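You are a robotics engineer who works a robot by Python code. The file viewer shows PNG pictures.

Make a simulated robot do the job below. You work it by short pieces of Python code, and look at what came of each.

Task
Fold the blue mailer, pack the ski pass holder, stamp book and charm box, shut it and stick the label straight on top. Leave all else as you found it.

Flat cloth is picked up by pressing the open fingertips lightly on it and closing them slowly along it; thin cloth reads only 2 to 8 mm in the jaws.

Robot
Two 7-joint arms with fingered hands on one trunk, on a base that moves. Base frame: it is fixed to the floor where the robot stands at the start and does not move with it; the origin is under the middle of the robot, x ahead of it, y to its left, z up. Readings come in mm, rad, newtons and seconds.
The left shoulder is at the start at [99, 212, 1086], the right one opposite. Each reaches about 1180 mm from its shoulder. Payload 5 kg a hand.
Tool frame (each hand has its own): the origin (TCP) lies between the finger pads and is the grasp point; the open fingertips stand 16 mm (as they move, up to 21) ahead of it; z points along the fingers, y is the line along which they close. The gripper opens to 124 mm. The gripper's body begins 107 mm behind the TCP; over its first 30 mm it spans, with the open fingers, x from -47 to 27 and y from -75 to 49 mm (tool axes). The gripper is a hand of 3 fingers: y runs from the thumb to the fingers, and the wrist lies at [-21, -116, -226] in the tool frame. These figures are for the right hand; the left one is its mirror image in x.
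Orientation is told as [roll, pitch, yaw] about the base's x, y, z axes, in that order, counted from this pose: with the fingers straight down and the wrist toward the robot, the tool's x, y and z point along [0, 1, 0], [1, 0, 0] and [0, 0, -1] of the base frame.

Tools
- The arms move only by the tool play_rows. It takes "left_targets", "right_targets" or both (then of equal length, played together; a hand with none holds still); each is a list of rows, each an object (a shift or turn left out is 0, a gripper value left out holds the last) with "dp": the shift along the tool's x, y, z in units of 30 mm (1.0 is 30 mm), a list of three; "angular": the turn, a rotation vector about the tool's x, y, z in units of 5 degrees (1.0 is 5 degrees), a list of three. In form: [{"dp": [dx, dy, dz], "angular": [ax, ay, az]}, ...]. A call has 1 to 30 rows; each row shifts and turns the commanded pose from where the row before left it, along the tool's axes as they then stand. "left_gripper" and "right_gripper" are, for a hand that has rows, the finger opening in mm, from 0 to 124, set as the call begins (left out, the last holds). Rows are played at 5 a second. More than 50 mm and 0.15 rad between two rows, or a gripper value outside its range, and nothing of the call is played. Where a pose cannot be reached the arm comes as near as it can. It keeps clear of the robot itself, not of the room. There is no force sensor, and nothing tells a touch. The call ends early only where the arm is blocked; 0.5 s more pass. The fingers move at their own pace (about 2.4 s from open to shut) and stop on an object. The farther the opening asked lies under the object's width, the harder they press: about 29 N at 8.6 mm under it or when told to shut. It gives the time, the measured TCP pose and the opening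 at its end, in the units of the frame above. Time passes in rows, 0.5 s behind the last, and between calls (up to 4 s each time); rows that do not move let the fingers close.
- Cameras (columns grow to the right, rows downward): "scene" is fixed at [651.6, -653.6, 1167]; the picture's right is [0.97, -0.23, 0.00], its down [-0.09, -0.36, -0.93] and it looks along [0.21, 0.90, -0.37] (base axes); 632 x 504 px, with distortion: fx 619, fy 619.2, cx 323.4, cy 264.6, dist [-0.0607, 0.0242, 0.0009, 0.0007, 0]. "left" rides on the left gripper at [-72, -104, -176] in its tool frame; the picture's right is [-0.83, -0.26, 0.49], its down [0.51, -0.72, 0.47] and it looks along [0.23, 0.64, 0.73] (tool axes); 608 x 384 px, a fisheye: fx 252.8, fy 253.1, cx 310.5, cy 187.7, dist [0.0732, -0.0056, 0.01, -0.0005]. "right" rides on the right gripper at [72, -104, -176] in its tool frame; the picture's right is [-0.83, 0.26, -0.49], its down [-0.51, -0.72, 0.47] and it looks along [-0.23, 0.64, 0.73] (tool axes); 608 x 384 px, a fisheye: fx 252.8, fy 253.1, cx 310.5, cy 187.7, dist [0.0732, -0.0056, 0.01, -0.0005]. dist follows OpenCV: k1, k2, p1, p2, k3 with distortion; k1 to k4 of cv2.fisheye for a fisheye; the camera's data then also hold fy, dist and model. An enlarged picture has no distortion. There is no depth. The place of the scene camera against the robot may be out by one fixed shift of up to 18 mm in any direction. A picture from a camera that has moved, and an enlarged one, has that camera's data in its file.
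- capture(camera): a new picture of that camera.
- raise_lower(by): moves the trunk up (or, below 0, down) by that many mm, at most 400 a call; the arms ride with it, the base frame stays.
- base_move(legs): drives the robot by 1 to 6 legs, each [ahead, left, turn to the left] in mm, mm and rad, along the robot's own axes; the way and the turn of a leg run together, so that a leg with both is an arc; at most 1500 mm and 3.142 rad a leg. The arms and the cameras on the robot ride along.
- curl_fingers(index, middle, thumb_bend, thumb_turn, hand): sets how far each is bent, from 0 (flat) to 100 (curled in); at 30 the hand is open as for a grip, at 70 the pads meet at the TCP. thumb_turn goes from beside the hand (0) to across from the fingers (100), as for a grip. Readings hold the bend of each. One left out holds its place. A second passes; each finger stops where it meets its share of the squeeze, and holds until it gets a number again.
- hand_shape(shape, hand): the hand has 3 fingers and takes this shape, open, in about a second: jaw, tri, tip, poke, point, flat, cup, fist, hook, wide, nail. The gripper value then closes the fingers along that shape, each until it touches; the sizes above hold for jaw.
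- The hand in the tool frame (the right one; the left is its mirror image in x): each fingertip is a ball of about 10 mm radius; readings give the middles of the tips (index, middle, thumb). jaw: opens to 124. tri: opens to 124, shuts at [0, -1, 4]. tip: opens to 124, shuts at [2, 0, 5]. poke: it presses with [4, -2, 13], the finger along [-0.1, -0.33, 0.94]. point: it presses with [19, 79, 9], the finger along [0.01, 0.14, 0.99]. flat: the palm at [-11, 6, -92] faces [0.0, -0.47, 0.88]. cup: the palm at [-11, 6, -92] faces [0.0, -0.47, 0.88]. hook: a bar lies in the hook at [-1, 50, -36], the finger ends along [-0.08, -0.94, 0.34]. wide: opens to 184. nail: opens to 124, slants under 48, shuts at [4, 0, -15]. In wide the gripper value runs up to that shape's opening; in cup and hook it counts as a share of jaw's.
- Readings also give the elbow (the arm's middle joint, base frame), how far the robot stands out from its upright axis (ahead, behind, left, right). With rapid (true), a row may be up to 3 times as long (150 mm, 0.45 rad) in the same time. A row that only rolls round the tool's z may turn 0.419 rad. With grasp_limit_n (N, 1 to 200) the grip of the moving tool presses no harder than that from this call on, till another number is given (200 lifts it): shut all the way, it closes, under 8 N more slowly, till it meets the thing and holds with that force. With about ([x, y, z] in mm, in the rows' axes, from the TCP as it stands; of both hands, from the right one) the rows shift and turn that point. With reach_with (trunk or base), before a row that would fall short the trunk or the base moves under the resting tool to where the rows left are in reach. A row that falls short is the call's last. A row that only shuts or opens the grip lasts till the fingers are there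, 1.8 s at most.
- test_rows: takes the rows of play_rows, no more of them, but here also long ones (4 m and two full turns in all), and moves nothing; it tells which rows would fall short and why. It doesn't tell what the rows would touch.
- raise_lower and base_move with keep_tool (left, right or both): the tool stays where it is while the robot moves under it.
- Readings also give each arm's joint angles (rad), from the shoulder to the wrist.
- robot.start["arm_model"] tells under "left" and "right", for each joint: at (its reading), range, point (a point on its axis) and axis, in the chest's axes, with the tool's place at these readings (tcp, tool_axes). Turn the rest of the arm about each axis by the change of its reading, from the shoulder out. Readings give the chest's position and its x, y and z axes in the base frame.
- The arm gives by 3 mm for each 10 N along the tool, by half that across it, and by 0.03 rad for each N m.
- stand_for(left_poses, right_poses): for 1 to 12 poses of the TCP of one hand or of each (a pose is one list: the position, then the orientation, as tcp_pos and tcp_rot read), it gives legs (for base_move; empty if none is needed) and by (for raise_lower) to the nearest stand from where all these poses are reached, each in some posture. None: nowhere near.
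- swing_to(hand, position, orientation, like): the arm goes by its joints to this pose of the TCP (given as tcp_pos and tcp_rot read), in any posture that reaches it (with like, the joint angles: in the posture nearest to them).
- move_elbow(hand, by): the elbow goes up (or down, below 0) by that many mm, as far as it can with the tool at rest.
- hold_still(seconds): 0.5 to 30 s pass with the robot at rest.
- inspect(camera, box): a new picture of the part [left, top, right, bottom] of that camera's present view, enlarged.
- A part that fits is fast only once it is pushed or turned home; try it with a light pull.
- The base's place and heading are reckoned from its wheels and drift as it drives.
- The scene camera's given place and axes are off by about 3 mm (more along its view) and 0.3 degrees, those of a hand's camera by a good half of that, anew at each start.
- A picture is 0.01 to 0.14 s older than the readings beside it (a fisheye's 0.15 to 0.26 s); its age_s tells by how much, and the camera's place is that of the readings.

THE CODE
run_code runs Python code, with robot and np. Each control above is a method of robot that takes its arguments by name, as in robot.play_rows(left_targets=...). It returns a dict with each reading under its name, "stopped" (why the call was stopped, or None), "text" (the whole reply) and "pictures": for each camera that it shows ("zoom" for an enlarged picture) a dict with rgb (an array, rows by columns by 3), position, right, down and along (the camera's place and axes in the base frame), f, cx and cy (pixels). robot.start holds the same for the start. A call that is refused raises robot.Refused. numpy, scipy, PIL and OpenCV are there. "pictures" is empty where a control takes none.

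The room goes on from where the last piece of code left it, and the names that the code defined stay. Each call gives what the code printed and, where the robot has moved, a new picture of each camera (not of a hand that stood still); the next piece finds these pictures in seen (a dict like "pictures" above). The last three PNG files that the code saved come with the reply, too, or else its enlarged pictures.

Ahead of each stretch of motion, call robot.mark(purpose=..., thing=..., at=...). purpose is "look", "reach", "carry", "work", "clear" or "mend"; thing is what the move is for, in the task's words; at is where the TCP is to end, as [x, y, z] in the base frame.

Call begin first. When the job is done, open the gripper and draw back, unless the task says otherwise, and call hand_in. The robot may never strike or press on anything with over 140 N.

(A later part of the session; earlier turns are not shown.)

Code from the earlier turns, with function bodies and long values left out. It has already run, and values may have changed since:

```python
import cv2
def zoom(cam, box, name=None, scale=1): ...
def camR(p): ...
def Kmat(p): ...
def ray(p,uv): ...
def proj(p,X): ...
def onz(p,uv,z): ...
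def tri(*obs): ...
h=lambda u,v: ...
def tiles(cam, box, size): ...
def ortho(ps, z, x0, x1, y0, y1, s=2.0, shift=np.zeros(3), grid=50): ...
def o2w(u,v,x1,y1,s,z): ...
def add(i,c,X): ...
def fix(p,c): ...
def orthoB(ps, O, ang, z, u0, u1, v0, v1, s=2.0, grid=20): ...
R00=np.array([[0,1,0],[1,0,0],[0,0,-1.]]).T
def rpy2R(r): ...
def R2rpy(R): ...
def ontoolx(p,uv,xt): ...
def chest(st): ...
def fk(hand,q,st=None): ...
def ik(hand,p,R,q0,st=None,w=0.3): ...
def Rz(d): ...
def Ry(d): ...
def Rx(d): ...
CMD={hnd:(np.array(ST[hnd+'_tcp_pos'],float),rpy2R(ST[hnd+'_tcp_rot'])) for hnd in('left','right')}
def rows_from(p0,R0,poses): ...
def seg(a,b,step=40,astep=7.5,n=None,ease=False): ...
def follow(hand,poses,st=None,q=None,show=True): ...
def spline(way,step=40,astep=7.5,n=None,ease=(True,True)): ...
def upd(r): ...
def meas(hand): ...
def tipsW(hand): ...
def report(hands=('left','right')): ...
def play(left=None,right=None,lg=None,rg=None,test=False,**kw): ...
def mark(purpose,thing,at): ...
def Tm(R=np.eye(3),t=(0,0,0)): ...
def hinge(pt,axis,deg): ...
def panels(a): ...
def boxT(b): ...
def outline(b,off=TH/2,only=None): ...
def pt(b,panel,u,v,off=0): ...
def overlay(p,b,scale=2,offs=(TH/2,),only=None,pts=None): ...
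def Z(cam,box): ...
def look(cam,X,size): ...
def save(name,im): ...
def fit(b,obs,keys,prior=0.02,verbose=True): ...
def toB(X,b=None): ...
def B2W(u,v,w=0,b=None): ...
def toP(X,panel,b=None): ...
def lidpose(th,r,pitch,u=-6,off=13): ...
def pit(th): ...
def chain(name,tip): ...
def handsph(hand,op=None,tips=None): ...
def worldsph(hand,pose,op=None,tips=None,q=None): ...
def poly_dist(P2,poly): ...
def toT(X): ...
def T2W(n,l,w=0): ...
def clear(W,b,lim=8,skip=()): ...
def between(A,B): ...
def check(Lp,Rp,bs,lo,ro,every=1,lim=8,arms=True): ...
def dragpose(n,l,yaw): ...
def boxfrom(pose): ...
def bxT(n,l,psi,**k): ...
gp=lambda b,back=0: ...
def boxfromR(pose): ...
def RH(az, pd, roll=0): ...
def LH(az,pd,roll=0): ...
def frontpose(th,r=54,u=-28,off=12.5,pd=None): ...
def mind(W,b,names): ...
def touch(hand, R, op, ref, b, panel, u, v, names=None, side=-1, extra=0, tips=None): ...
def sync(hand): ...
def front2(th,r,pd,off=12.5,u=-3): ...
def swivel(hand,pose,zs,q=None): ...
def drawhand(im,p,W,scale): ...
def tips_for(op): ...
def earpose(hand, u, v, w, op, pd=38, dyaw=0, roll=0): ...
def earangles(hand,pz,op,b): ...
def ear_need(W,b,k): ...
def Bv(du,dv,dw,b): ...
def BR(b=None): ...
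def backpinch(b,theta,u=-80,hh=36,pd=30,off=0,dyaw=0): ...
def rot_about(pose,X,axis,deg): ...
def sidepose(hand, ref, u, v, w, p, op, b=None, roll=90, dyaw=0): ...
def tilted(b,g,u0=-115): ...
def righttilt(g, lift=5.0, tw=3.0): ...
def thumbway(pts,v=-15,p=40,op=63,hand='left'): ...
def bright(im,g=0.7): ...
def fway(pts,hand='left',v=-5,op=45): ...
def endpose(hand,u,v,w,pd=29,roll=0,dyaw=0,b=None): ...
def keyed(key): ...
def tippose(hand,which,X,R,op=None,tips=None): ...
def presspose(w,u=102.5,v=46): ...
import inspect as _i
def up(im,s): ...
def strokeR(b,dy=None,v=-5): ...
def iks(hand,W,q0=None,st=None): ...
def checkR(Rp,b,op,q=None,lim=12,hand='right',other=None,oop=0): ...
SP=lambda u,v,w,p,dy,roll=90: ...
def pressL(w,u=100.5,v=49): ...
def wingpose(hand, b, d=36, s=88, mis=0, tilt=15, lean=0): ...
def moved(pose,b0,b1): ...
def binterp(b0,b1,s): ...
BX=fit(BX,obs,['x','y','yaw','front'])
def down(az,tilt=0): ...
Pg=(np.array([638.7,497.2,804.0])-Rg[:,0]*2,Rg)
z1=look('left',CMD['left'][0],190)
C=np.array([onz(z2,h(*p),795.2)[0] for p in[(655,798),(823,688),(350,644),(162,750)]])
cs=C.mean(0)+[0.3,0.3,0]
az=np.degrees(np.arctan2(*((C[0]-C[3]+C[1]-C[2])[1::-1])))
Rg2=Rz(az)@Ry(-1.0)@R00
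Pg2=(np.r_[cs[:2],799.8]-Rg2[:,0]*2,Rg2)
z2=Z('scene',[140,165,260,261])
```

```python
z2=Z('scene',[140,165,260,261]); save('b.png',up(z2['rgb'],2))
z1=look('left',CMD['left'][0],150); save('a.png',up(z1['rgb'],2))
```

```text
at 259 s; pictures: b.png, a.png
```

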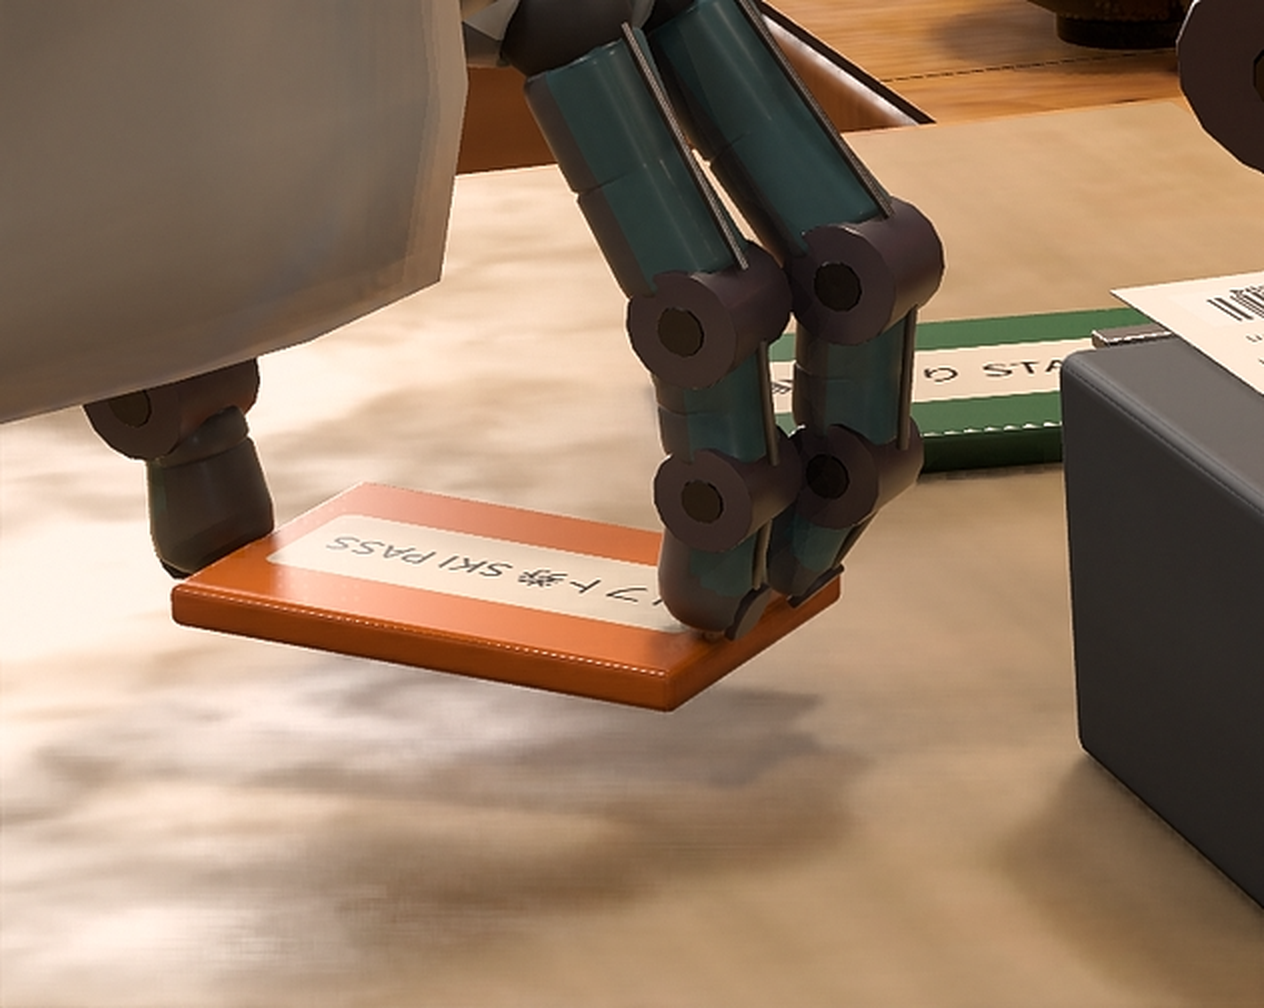

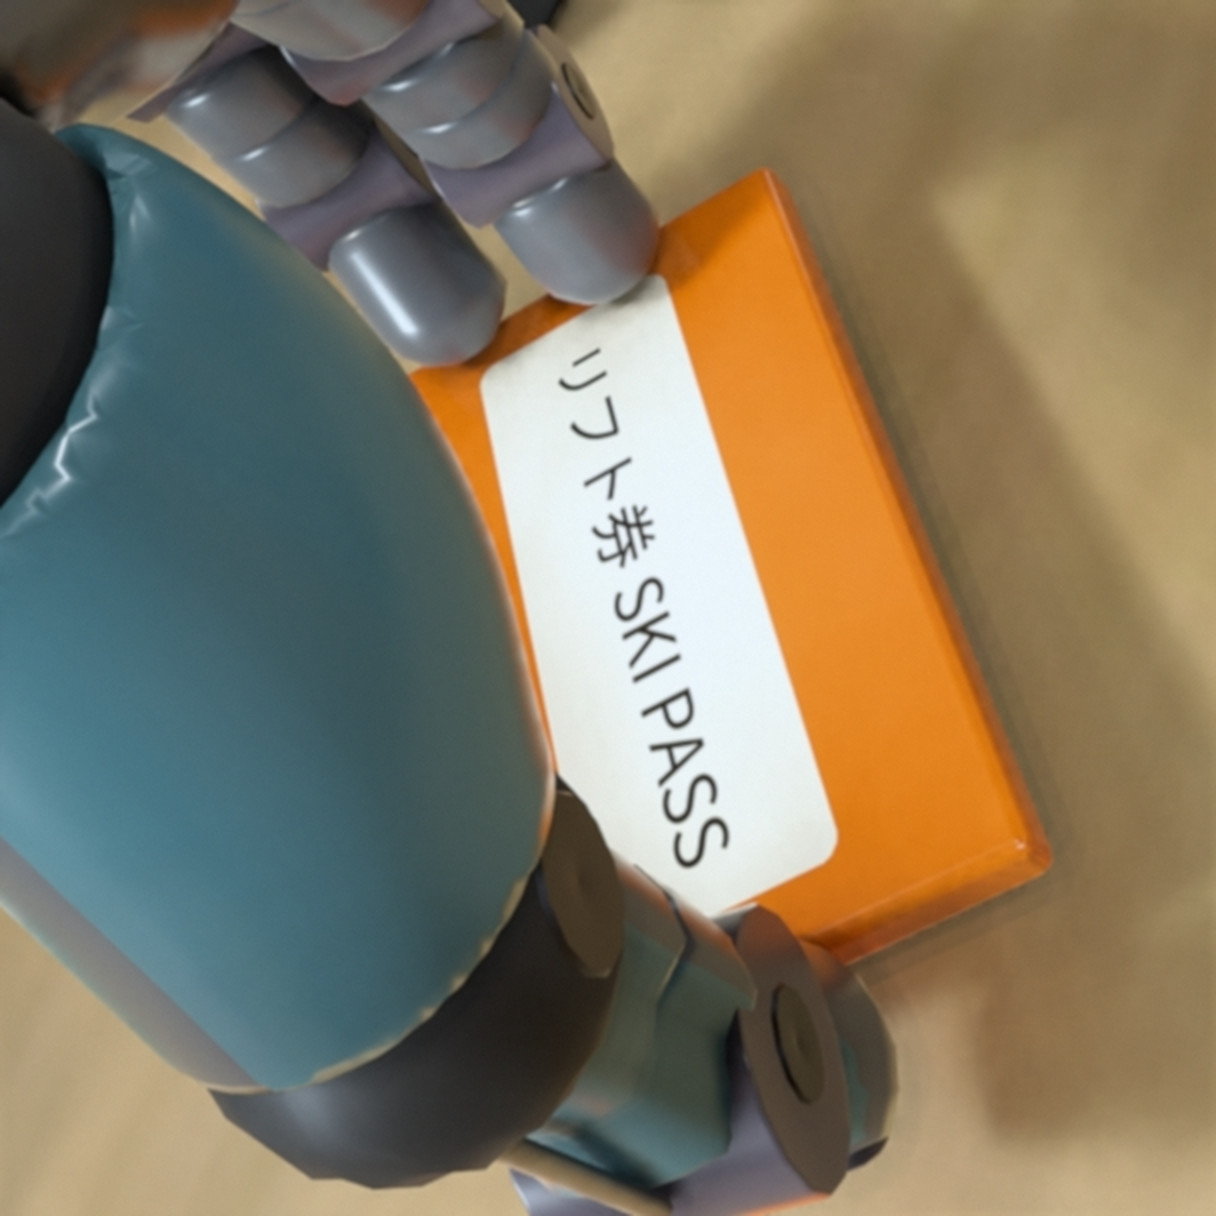

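```python
def platesph(pose,L,Wd,z0,t=7):
    g=np.array([(x,y,z0+t/2) for x in np.linspace(-Wd/2+t/2,Wd/2-t/2,5)+2 for y in np.linspace(-L/2+t/2,L/2-t/2,7)])
    return np.c_[g@pose[1].T+pose[0],np.full(len(g),t/2),np.full(len(g),3)]
def boxpose(u,v,z,az=None,tx=0,ty=0):
    R=Rz(BX['yaw']-180 if az is None else az)@Ry(ty)@Rx(tx)@R00
    return (np.r_[B2W(u,v,0)[:2],z]-R[:,0]*2,R)
p0,R0=CMD['left']
Pin=boxpose(0,-6,812.5,BX['yaw']-180+3,ty=-1)
way=[CMD['left'],(np.array([640,400,832.]),Rz(-12)@R0),(np.array([648,290,868.]),Rz(-30)@R0),(np.array([660,190,898.]),Rz(-43)@R0),(np.r_[Pin[0][:2]+[-8,50],900],Pin[1]),(np.r_[Pin[0][:2],872],Pin[1]),(np.r_[Pin[0][:2],835],Pin[1]),Pin]
Lp=spline(way,step=32,astep=5); print(len(Lp))
bw=dict(BX,wL=0,wR=0)
checkR(Lp,bw,85,hand='left',lim=14,oop=50)
print([clear(platesph(P,99,68,13.5),bw,10) for P in Lp])
play(left=Lp,test=True)
```

```text
20
0 [641. 478. 824.] {'disp:middle': 23} (559, 'index', 'middle') [ 0.5  1.   0.1  1.9  1.2 -1.2 -0.4] 
1 [640. 448. 826.] {'disp:middle': 31} (526, 'index', 'middle') [ 0.6  0.9  0.1  1.9  1.2 -1.3 -0.4] 
2 [640. 417. 830.] {} (493, 'index', 'middle') [ 0.6  0.9  0.   1.9  1.2 -1.3 -0.4] 
3 [640. 387. 834.] {} (461, 'index', 'middle') [ 0.7  0.9 -0.   1.9  1.2 -1.3 -0.4] 
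4 [642. 357. 843.] {} (428, 'index', 'middle') [ 0.7  0.9 -0.1  1.9  1.3 -1.4 -0.5] 
5 [644. 329. 854.] {} (395, 'index', 'middle') [ 0.8  0.8 -0.1  2.   1.3 -1.4 -0.5] 
6 [647. 300. 865.] {} (363, 'middle', 'middle') [ 0.8  0.8 -0.1  2.   1.3 -1.5 -0.5] 
7 [650. 271. 875.] {} (330, 'middle', 'middle') [ 0.9  0.7 -0.2  2.   1.3 -1.6 -0.5] 
8 [653. 242. 886.] {} (296, 'middle', 'middle') [ 1.   0.7 -0.2  2.   1.3 -1.6 -0.5] 
9 [657. 213. 895.] {} (264, 'middle', 'middle') [ 1.   0.7 -0.2  1.9  1.3 -1.6 -0.6] 
10 [661. 183. 898.] {} (232, 'middle', 'middle') [ 1.1  0.6 -0.3  1.9  1.3 -1.7 -0.6] 
11 [664. 152. 899.] {} (201, 'middle', 'middle') [ 1.1  0.6 -0.3  1.9  1.2 -1.7 -0.6] 
12 [667. 122. 899.] {} (172, 'middle', 'middle') [ 1.1  0.5 -0.4  1.9  1.2 -1.7 -0.6] 
13 [670.  91. 900.] {} (143, 'middle', 'middle') [ 1.1  0.5 -0.4  1.9  1.2 -1.7 -0.6] 
14 [673.  61. 900.] {} (116, 'middle', 'middle') [ 1.2  0.4 -0.4  1.9  1.2 -1.7 -0.6] 
15 [677.  31. 894.] {} (94, 'middle', 'middle') [ 1.2  0.4 -0.5  1.8  1.2 -1.7 -0.6] 
16 [681.   6. 877.] {} (82, 'middle', 'middle') [ 1.2  0.3 -0.5  1.8  1.1 -1.7 -0.6] 
17 [682.   5. 846.] {} (97, 'middle', 'middle') [ 1.1  0.3 -0.5  1.8  1.1 -1.6 -0.6] 
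18 [682.   5. 823.] {} (110, 'palm', 'middle') [ 1.1  0.3 -0.5  1.8  1.1 -1.6 -0.7] 
19 [682.   5. 812.] {'base:index': 7, 'base:middle': 7, 'base:thumb': 6, 'mat:index': 10, 'mat:middle': 10, 'mat:thumb': 9} (117, 'palm', 'middle') [ 1.1  0.3 -0.5  1.8  1.1 -1.6 -0.7] 
[{}, {}, {}, {}, {}, {}, {}, {}, {}, {}, {}, {}, {}, {}, {}, {}, {}, {}, {}, {'base:palm': 0, 'mat:palm': 3}]
every row is in reach
left fingertips at the last pose, as now bent (base frame): [[679.0, -46.0, 808.0], [704.0, -48.0, 808.0], [675.0, 59.0, 808.0]]
at 259 s; pictures: scene
```

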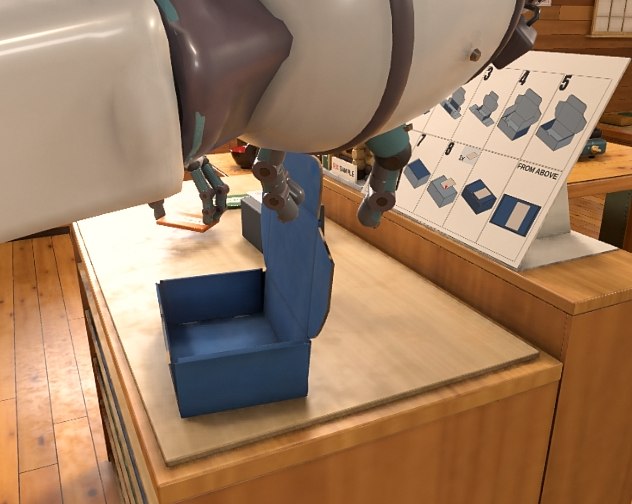

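```python
Lp1=spline(way[:5]+[(np.r_[Pin[0][:2],882],Pin[1])],step=32,astep=5)
mark('carry','ski pass holder',Pin[0])
r=play(left=Lp1)
report(('left',))
z2=Z('scene',[130,200,370,392]); save('b.png',bright(overlay(z2,BX,2,only=['base','front','back','oL','oR']),1.3))
```

```text
left tcp [682.3   5.3 879.9] err [ 0.6  0.2 -2.1] roterr [ 0.1  0.1 -0.1] open 86.3 wide bend [43.0, 43.0, 42.0, 99.0] 
   tips [[-8.6, 52.0, 4.9], [14.7, 52.8, 4.5], [0.2, -53.1, 3.7]] elbow [394.0, 386.9, 897.2] q [1.241, 0.422, -0.627, 1.808, 1.216, -1.55, -0.541]
t 262.6 stopped None chest [60.5, -0.2, 1220.8]
at 263 s; pictures: scene, left, b.png
```

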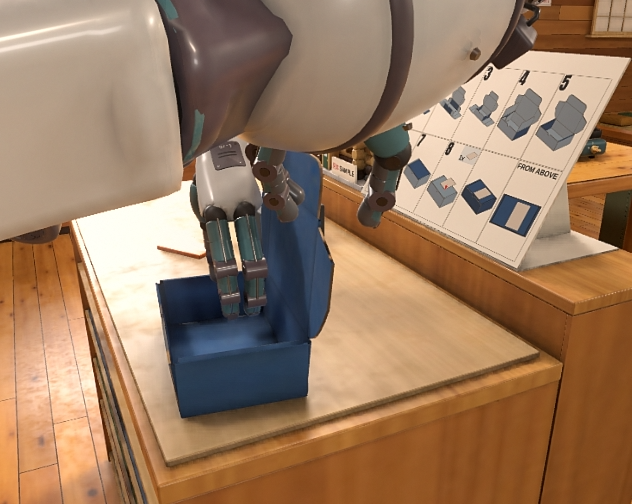

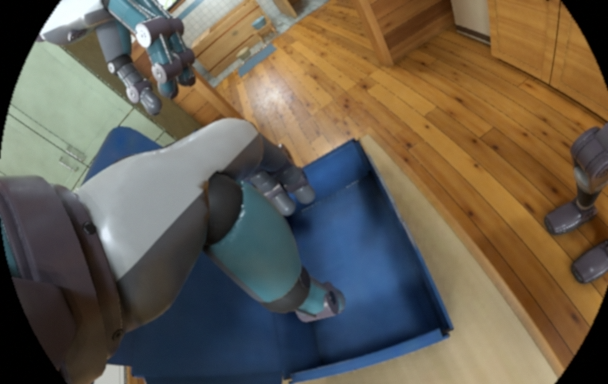

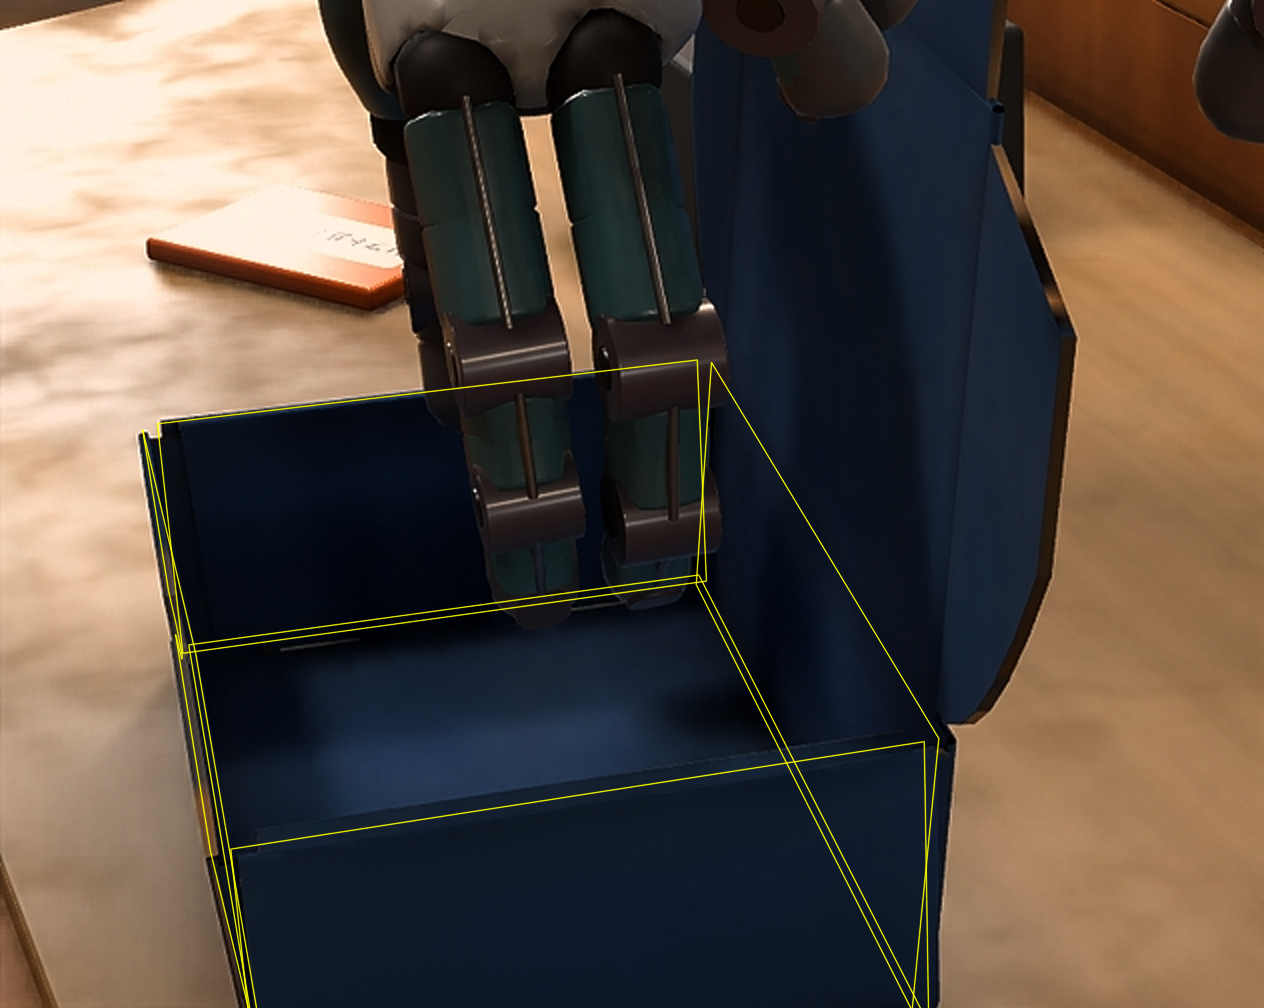

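```python
z2=Z('scene',[140,215,230,287]); save('b.png',up(z2['rgb'],2))
z4=Z('left',[300,300,420,384]); save('a.png',up(z4['rgb'],2))
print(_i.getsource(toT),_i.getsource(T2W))
```

```text
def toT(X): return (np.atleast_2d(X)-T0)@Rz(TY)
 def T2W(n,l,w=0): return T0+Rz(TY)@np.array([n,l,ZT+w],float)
at 263 s; pictures: b.png, a.png
```

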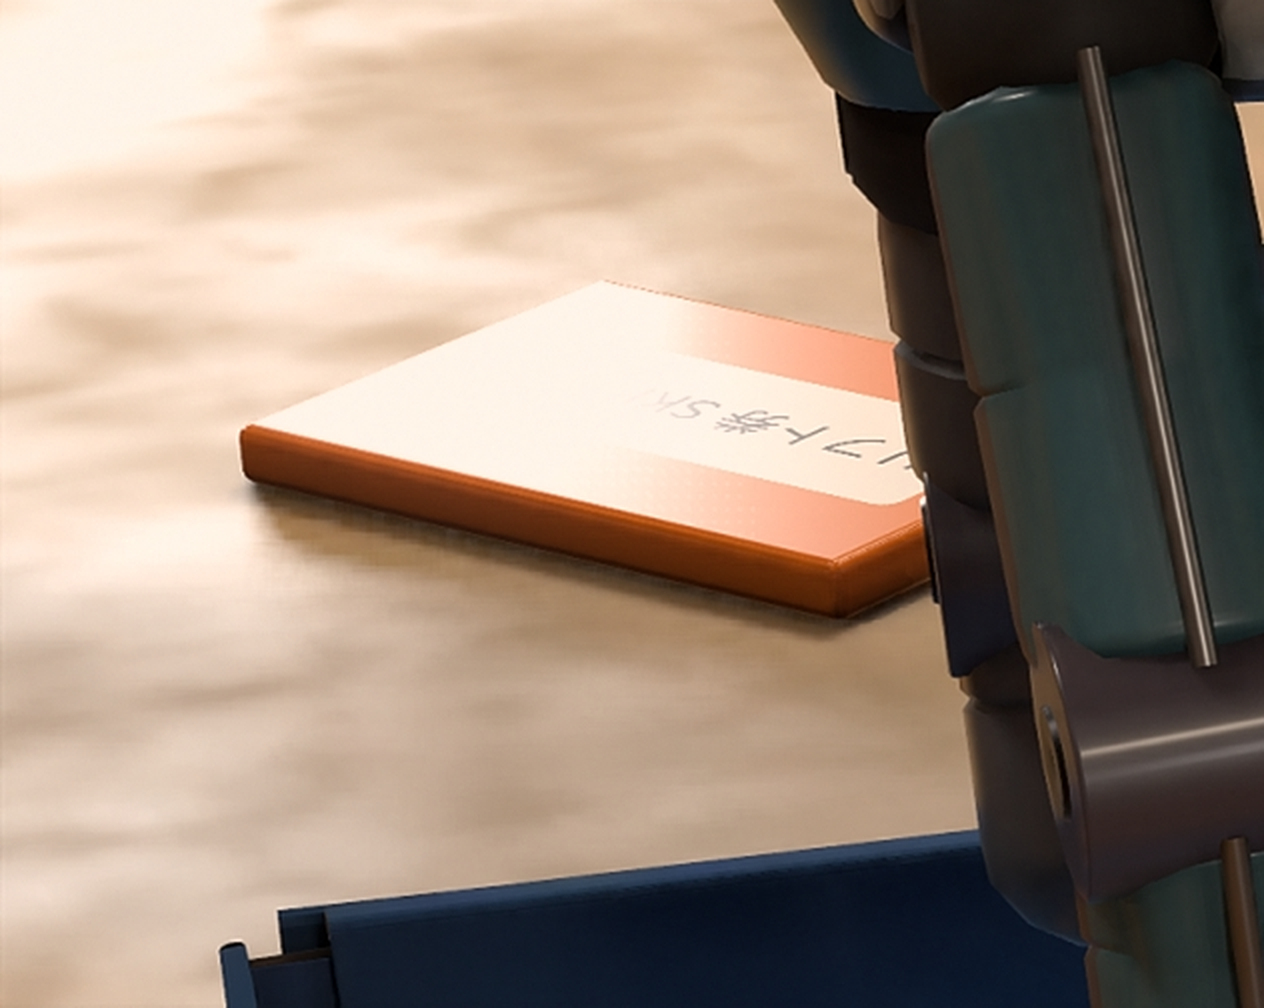

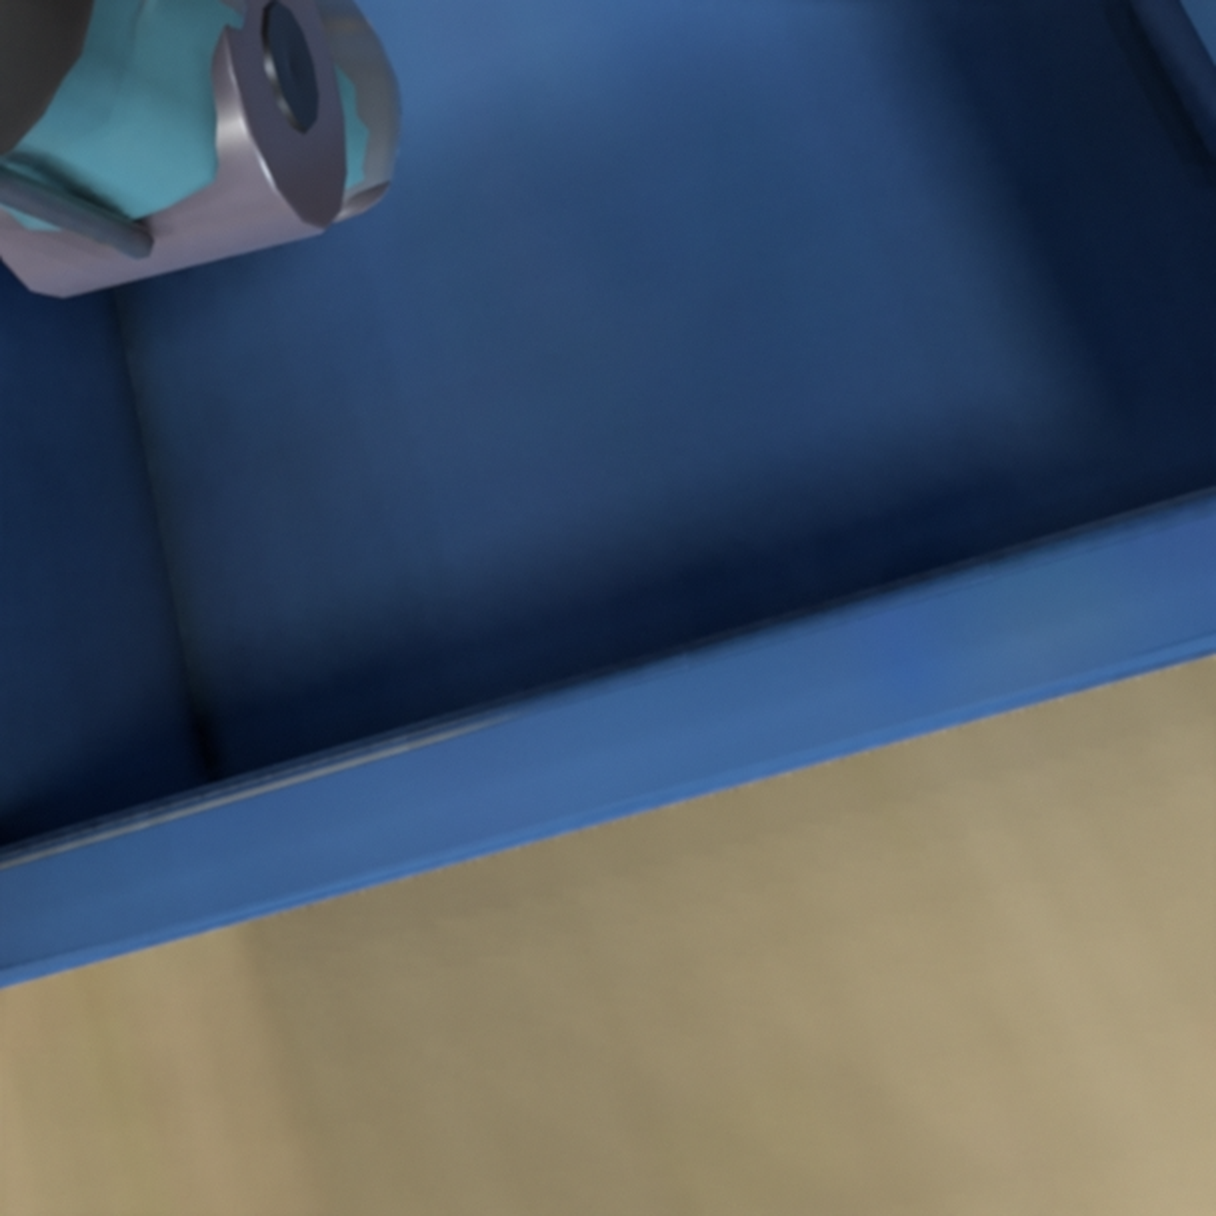

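```python
C=np.array([onz(z2,h(*p),795.2)[0] for p in[(838,561),(604,279),(240,428)]]); print(C.round(1), np.linalg.norm(C[0]-C[2]),np.linalg.norm(C[1]-C[2]))
cs=(C[0]+C[1])/2; az=np.degrees(np.arctan2(*((C[0]-C[2])[1::-1]))); print(cs,az,toT(cs))
Rg=Rz(az)@Ry(-0.7)@R00
Pa=(np.r_[cs[:2],832]-Rg[:,0]*2,Rg)
p0,R0=CMD['left']
way=[CMD['left'],(p0+[-8,50,10],R0),(np.array([655,200,888.]),Rz(15)@R0),(np.r_[cs[:2]+[6,-50],858],Rz(-5)@Rg),Pa]
Lp=spline(way,step=42,astep=6); print(len(Lp))
checkR(Lp,bw,112,hand='left',lim=12,oop=50)
```

```text
[[659.8 343.7 795.2]
 [634.3 458.1 795.2]
 [588.2 409.6 795.2]] 97.3448289112919 66.89335354814766
[647.  400.9 795.2] -42.608730391266974 [[170.3 290.7 795.2]]
12
0 [679.  23. 887.] {} (88, 'middle', 'middle') [ 1.2  0.5 -0.6  1.8  1.2 -1.6 -0.5] 
1 [673.  61. 892.] {} (115, 'middle', 'middle') [ 1.2  0.5 -0.6  1.9  1.3 -1.6 -0.6] 
2 [667.  99. 892.] {} (149, 'middle', 'middle') [ 1.2  0.6 -0.5  1.9  1.3 -1.5 -0.5] 
3 [661. 137. 891.] {} (185, 'middle', 'middle') [ 1.1  0.7 -0.5  1.9  1.3 -1.5 -0.5] 
4 [656. 175. 889.] {} (224, 'middle', 'middle') [ 1.1  0.7 -0.5  2.   1.3 -1.5 -0.5] 
5 [655. 214. 887.] {} (263, 'middle', 'middle') [ 1.1  0.8 -0.4  2.   1.3 -1.4 -0.5] 
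6 [654. 252. 882.] {} (304, 'middle', 'middle') [ 1.   0.9 -0.4  2.   1.4 -1.4 -0.4] 
7 [654. 290. 875.] {} (347, 'middle', 'middle') [ 0.9  0.9 -0.3  2.   1.4 -1.3 -0.4] 
8 [654. 327. 865.] {} (387, 'index', 'middle') [ 0.9  1.  -0.3  1.9  1.4 -1.2 -0.4] 
9 [652. 363. 853.] {} (428, 'index', 'middle') [ 0.8  1.1 -0.3  1.9  1.4 -1.2 -0.4] 
10 [648. 388. 839.] {} (457, 'index', 'middle') [ 0.8  1.1 -0.3  1.9  1.4 -1.1 -0.4] 
11 [646. 399. 832.] {} (471, 'index', 'middle') [ 0.7  1.1 -0.3  1.9  1.4 -1.1 -0.4]
at 263 s; pictures: none, as the robot has not moved
```

```python
mark('mend','ski pass holder',Pa[0])
r=play(left=Lp,lg=110,grasp_limit_n=200)
report(('left',))
pL=fix(robot.capture(camera='left')['pictures']['left'],'left')
im=up(pL['rgb'],2).copy()
def draw(im,p,X,s=2,col=(255,255,0),closed=False):
    X=np.array(X,float); idx=range(len(X) if closed else len(X)-1)
    Y=np.concatenate([np.linspace(X[i],X[(i+1)%len(X)],12) for i in idx]); uv=(proj(p,Y)+.5)*s-.5
    cv2.polylines(im,[np.round(np.clip(uv,-1e4,1e4)*16).astype(np.int32)],False,col,1,cv2.LINE_AA,4); return im
def rect(c,az,L,Wd,z): return [np.r_[c[:2],z]+Rz(az)@np.array([a*L/2,b*Wd/2,0]) for a,b in((1,1),(1,-1),(-1,-1),(-1,1))]
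draw(im,pL,rect(cs,az,99,67.5,795.2),closed=True)
draw(im,pL,[T2W(0,100,-2.8),T2W(0,500,-2.8)]); draw(im,pL,[T2W(-14,100,-12.2),T2W(-14,500,-12.2)],col=(255,0,255))
save('a.png',im)
z5=look('left',T2W(0,280,-3),130); im=up(z5['rgb'],2).copy(); draw(im,z5,[T2W(0,200,-2.8),T2W(0,360,-2.8)]); draw(im,z5,[T2W(-14,200,-12.2),T2W(-14,360,-12.2)],col=(255,0,255)); save('b.png',im)
z2=Z('scene',[70,195,220,315]); im=up(z2['rgb'],2).copy(); draw(im,z2,[T2W(0,100,-2.8),T2W(0,500,-2.8)]); draw(im,z2,[T2W(-14,100,-12.2),T2W(-14,500,-12.2)],col=(255,0,255)); save('c.png',im)
```

```text
left tcp [647.1 401.1 833.2] err [1.4 1.7 1.2] roterr [-0.  -0.2  0.1] open 112.9 wide bend [34.0, 34.0, 33.0, 98.0] 
   tips [[-8.1, 65.0, 4.5], [15.2, 64.6, 5.0], [0.2, -65.7, 4.5]] elbow [160.7, 594.0, 931.7] q [0.672, 0.93, -0.03, 1.906, 1.272, -1.297, -0.433]
t 265.4 stopped None chest [60.7, -0.1, 1220.5]
at 265 s; pictures: scene, left, a.png, b.png, c.png
```

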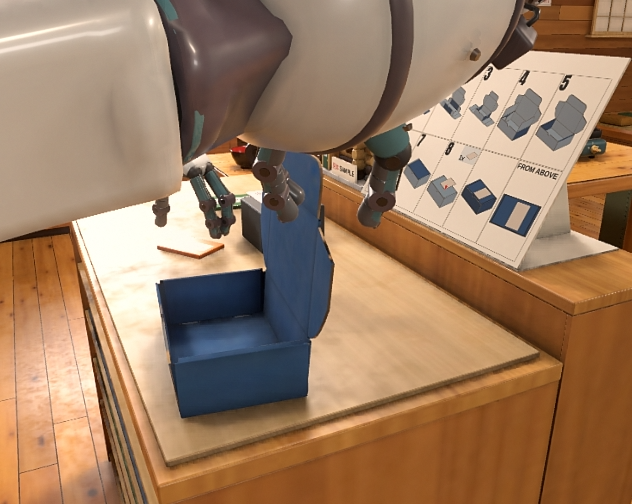

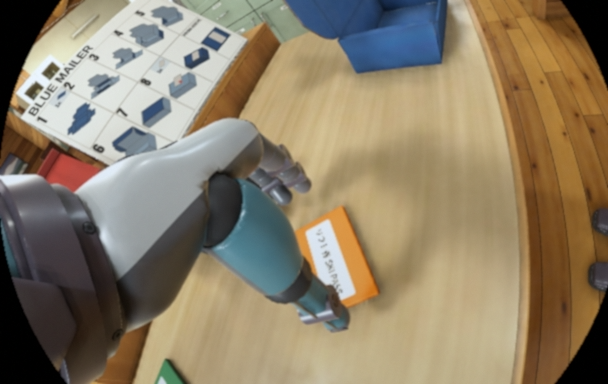

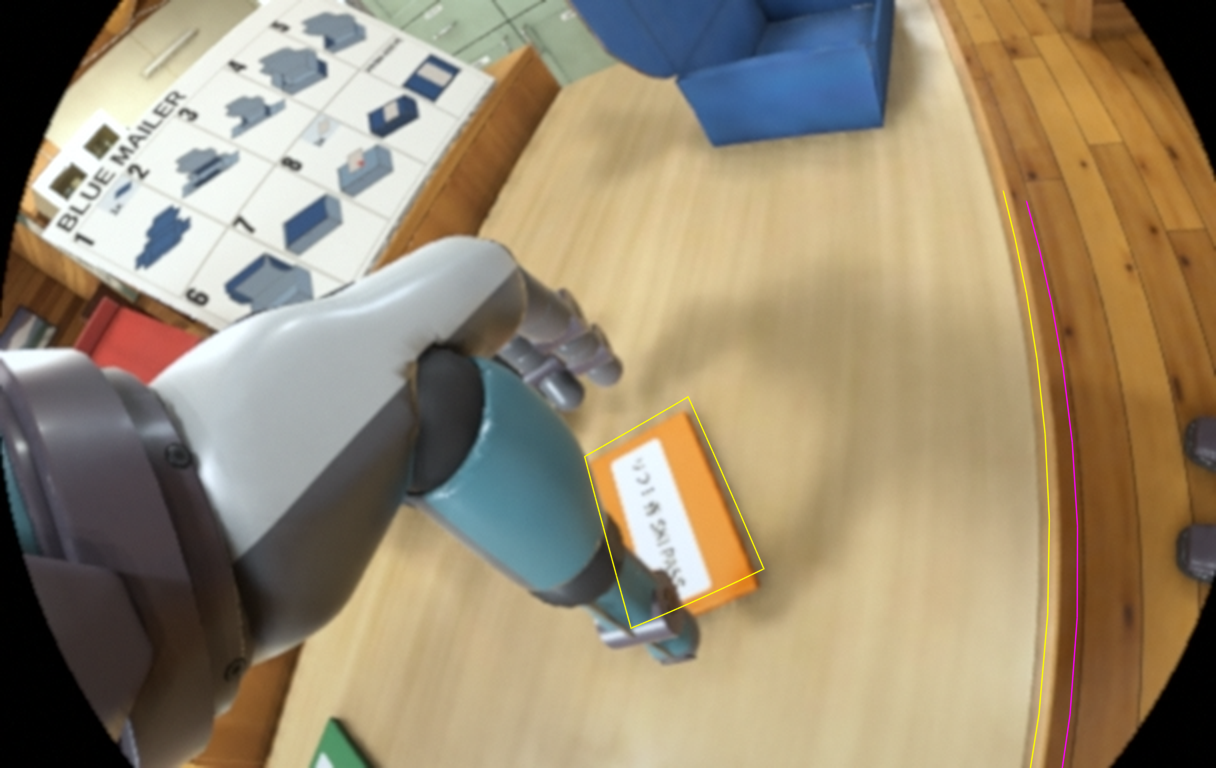

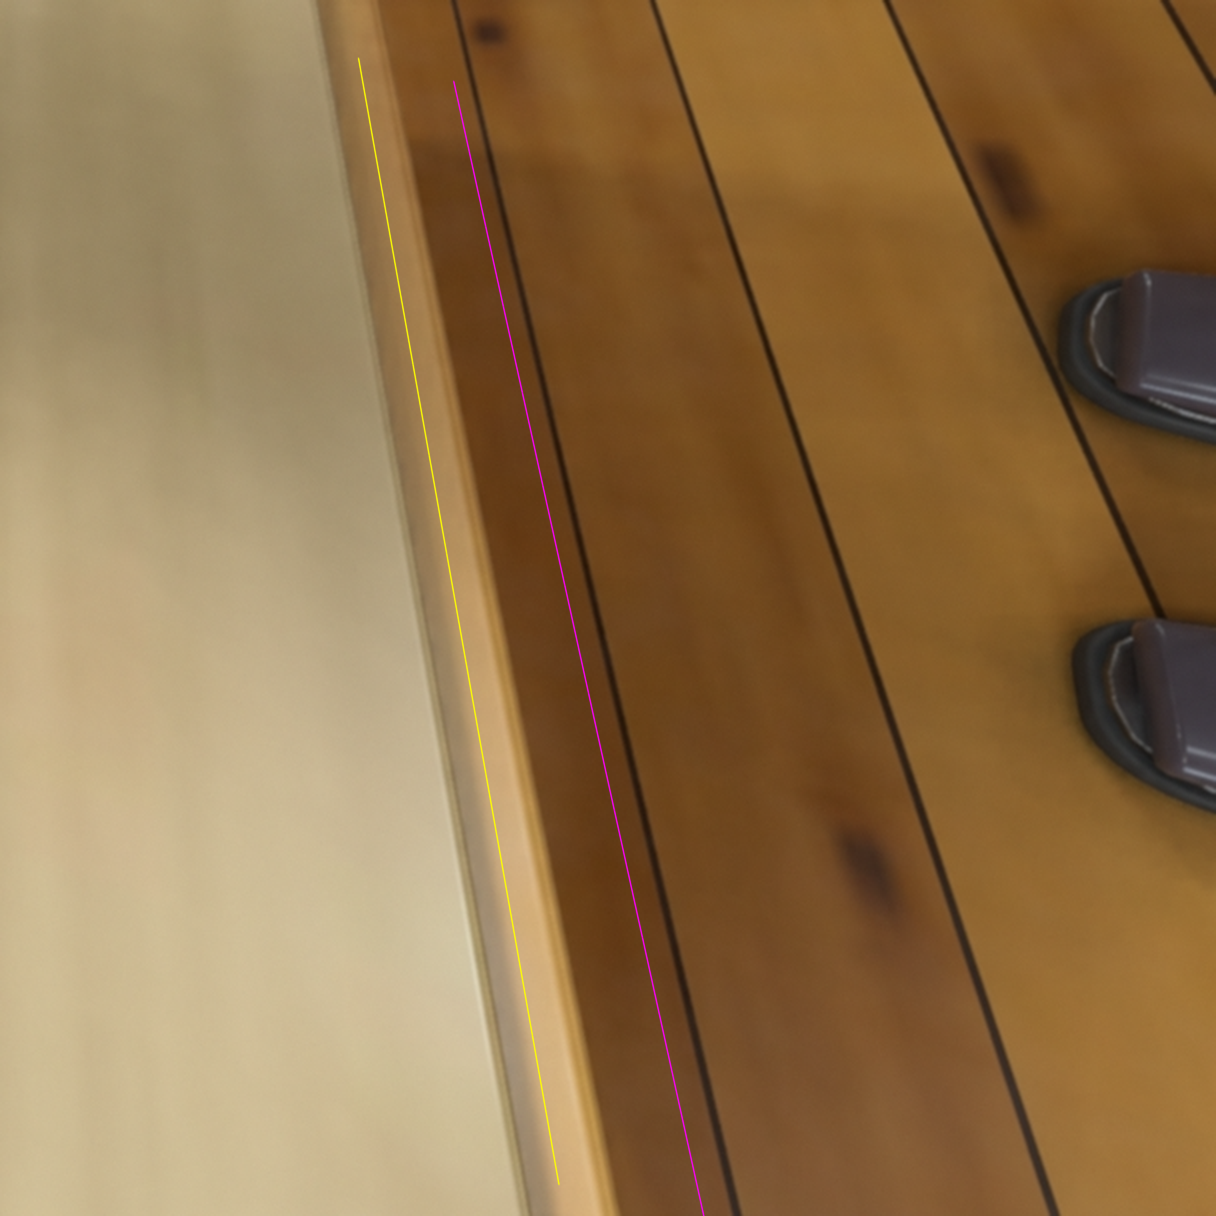

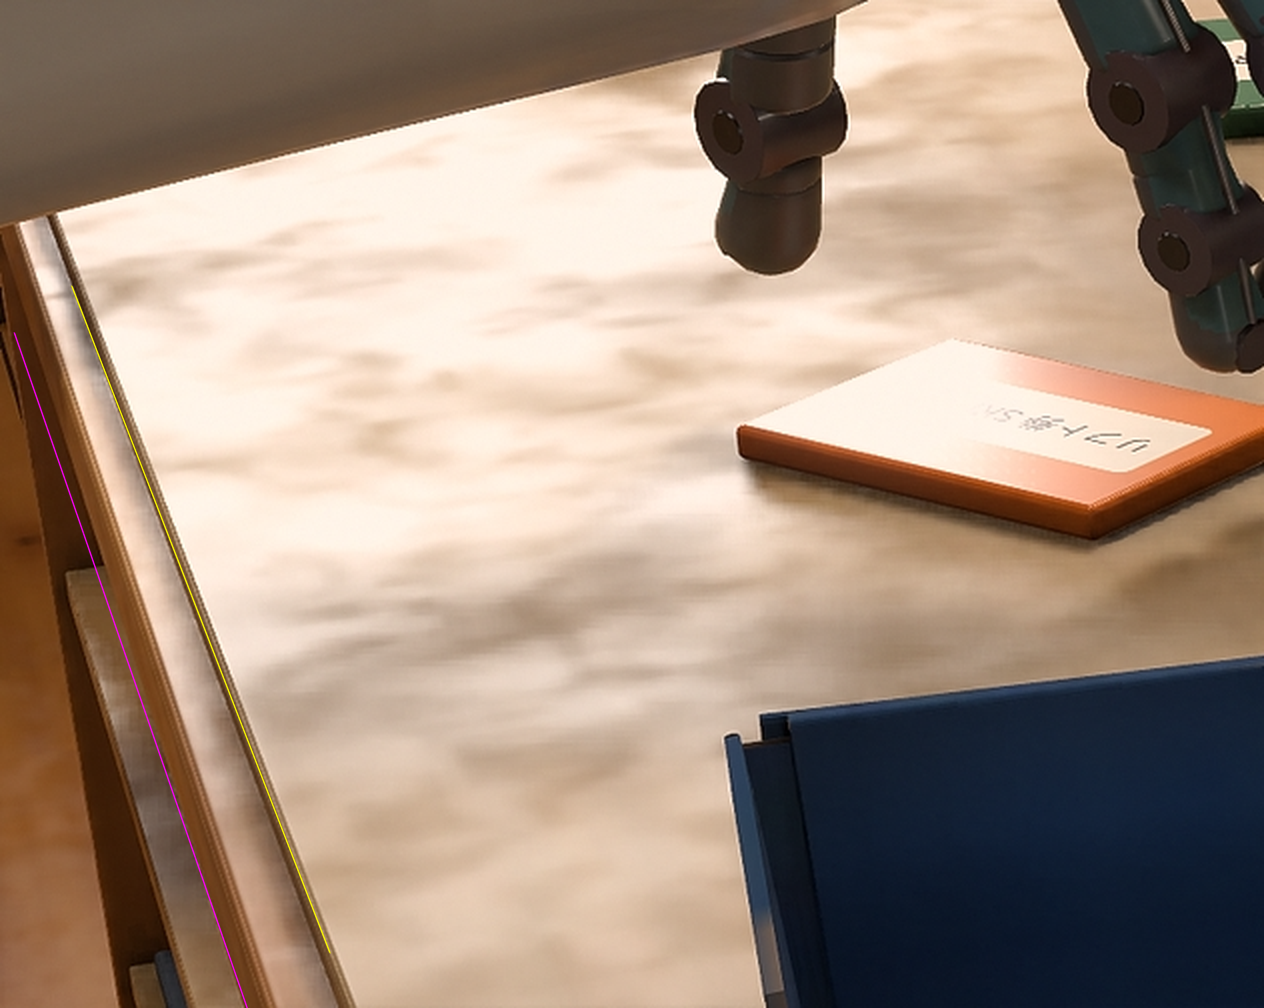

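```python
z1=look('left',np.r_[cs[:2],795],130); im=up(z1['rgb'],2).copy(); draw(im,z1,rect(cs,az,99,67.5,795.2),closed=True); save('a.png',im)
z5=look('left',T2W(0,280,-3),130); im=up(z5['rgb'],2).copy(); draw(im,z5,[T2W(0,200,-2.8),T2W(0,360,-2.8)]); save('b.png',im)
print(z1['position'],z5['position'],pL['position'])
```

```text
[ 519.1  420.7 1010.1] [ 519.1  420.7 1010.1] [ 519.1  420.7 1010.1]
at 265 s; pictures: a.png, b.png
```

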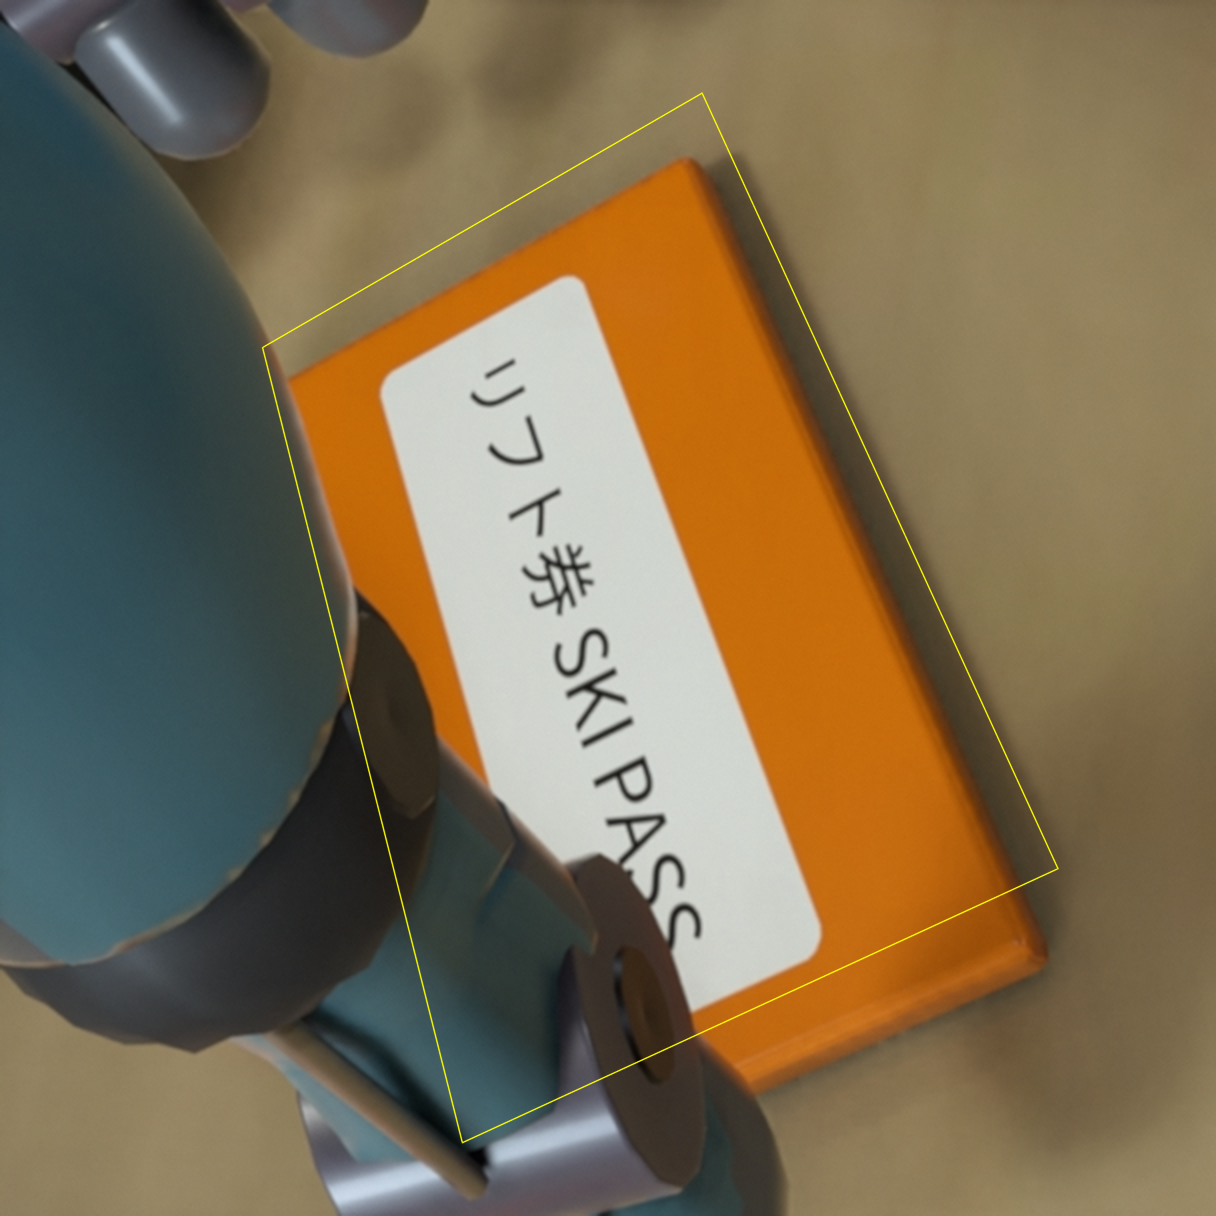

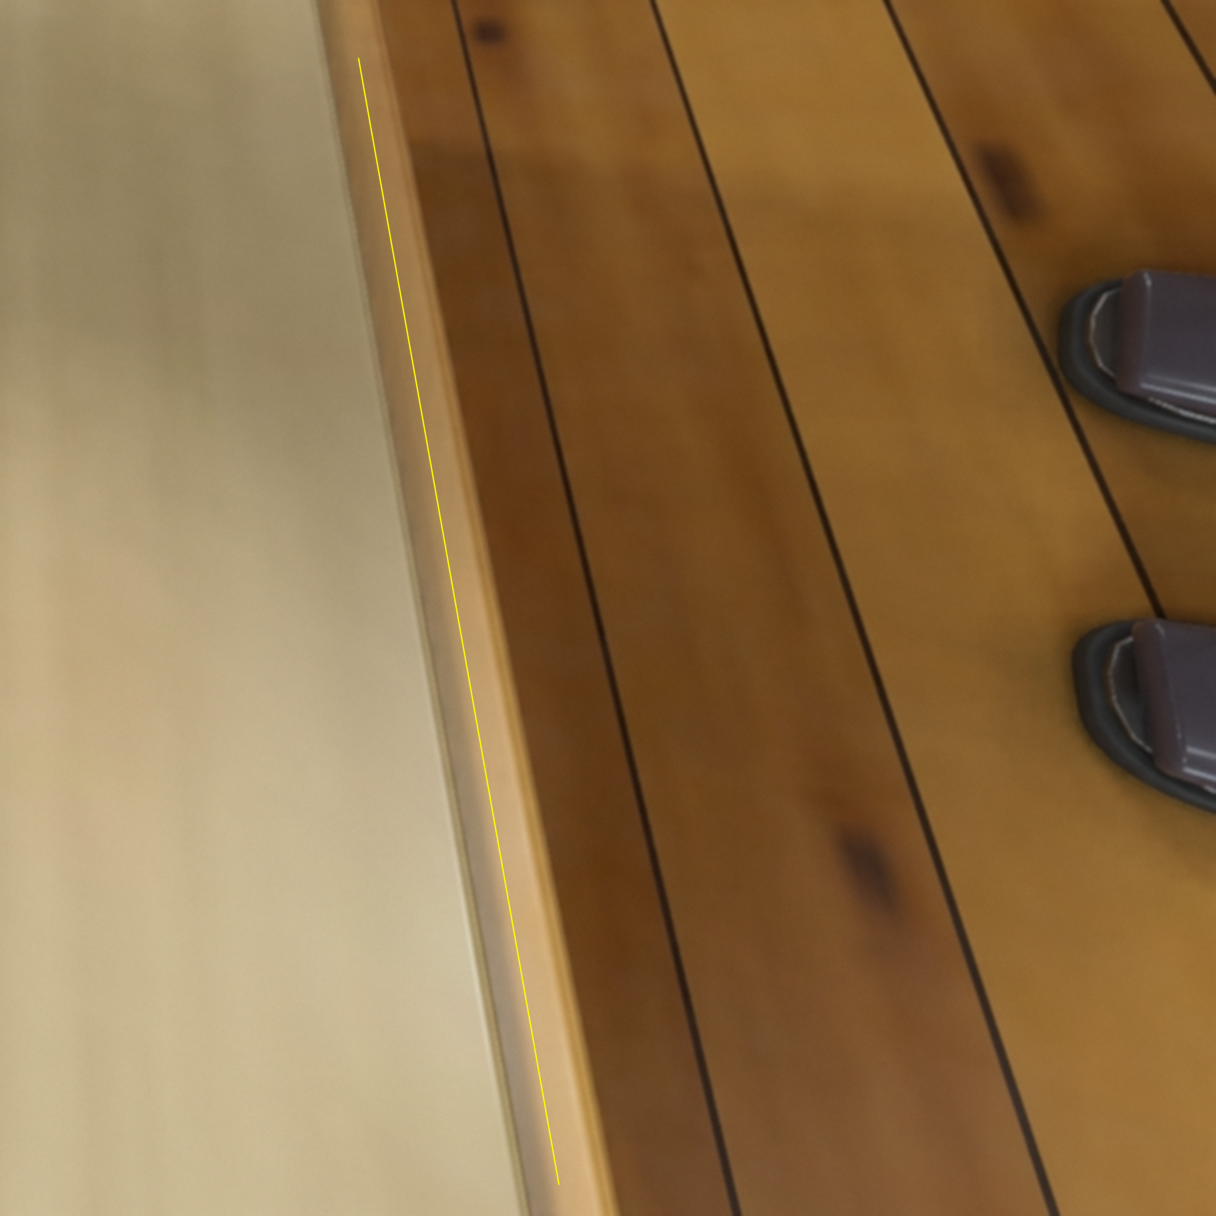

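```python
print(tri((z1,h(692,155)),(z2,h(1095,508))),tri((z1,h(1038,950)),(z2,h(738,427))))
upd(robot.hold_still(seconds=0.5)); report(('left',))
z1=look('left',np.r_[cs[:2],795],130); im=up(z1['rgb'],2).copy(); draw(im,z1,rect(cs,az,99,67.5,795.2),closed=True); save('a.png',im)
z5=look('left',T2W(0,280,-3),130); im=up(z5['rgb'],2).copy(); draw(im,z5,[T2W(0,200,-2.8),T2W(0,360,-2.8)]); save('b.png',im)
print(z1['position'],z1.get('age_s'))
```

```text
(array([660.1, 349.8, 792.4]), array([0.2, 0.2])) (array([587.9, 417. , 792.5]), array([0.2, 0.2]))
left tcp [647.  400.9 833.2] err [1.3 1.5 1.2] roterr [ 0.2 -0.2  0.1] open 112.9 wide bend [34.0, 34.0, 33.0, 98.0] 
   tips [[-8.1, 65.0, 4.5], [15.2, 64.6, 5.0], [0.2, -65.7, 4.5]] elbow [160.7, 594.0, 931.7] q [0.674, 0.93, -0.031, 1.908, 1.271, -1.297, -0.431]
t 265.9 stopped None chest [60.6, -0.1, 1220.5]
[ 518.6  420.4 1009.9] 0.23
at 266 s; pictures: scene, a.png, b.png
```

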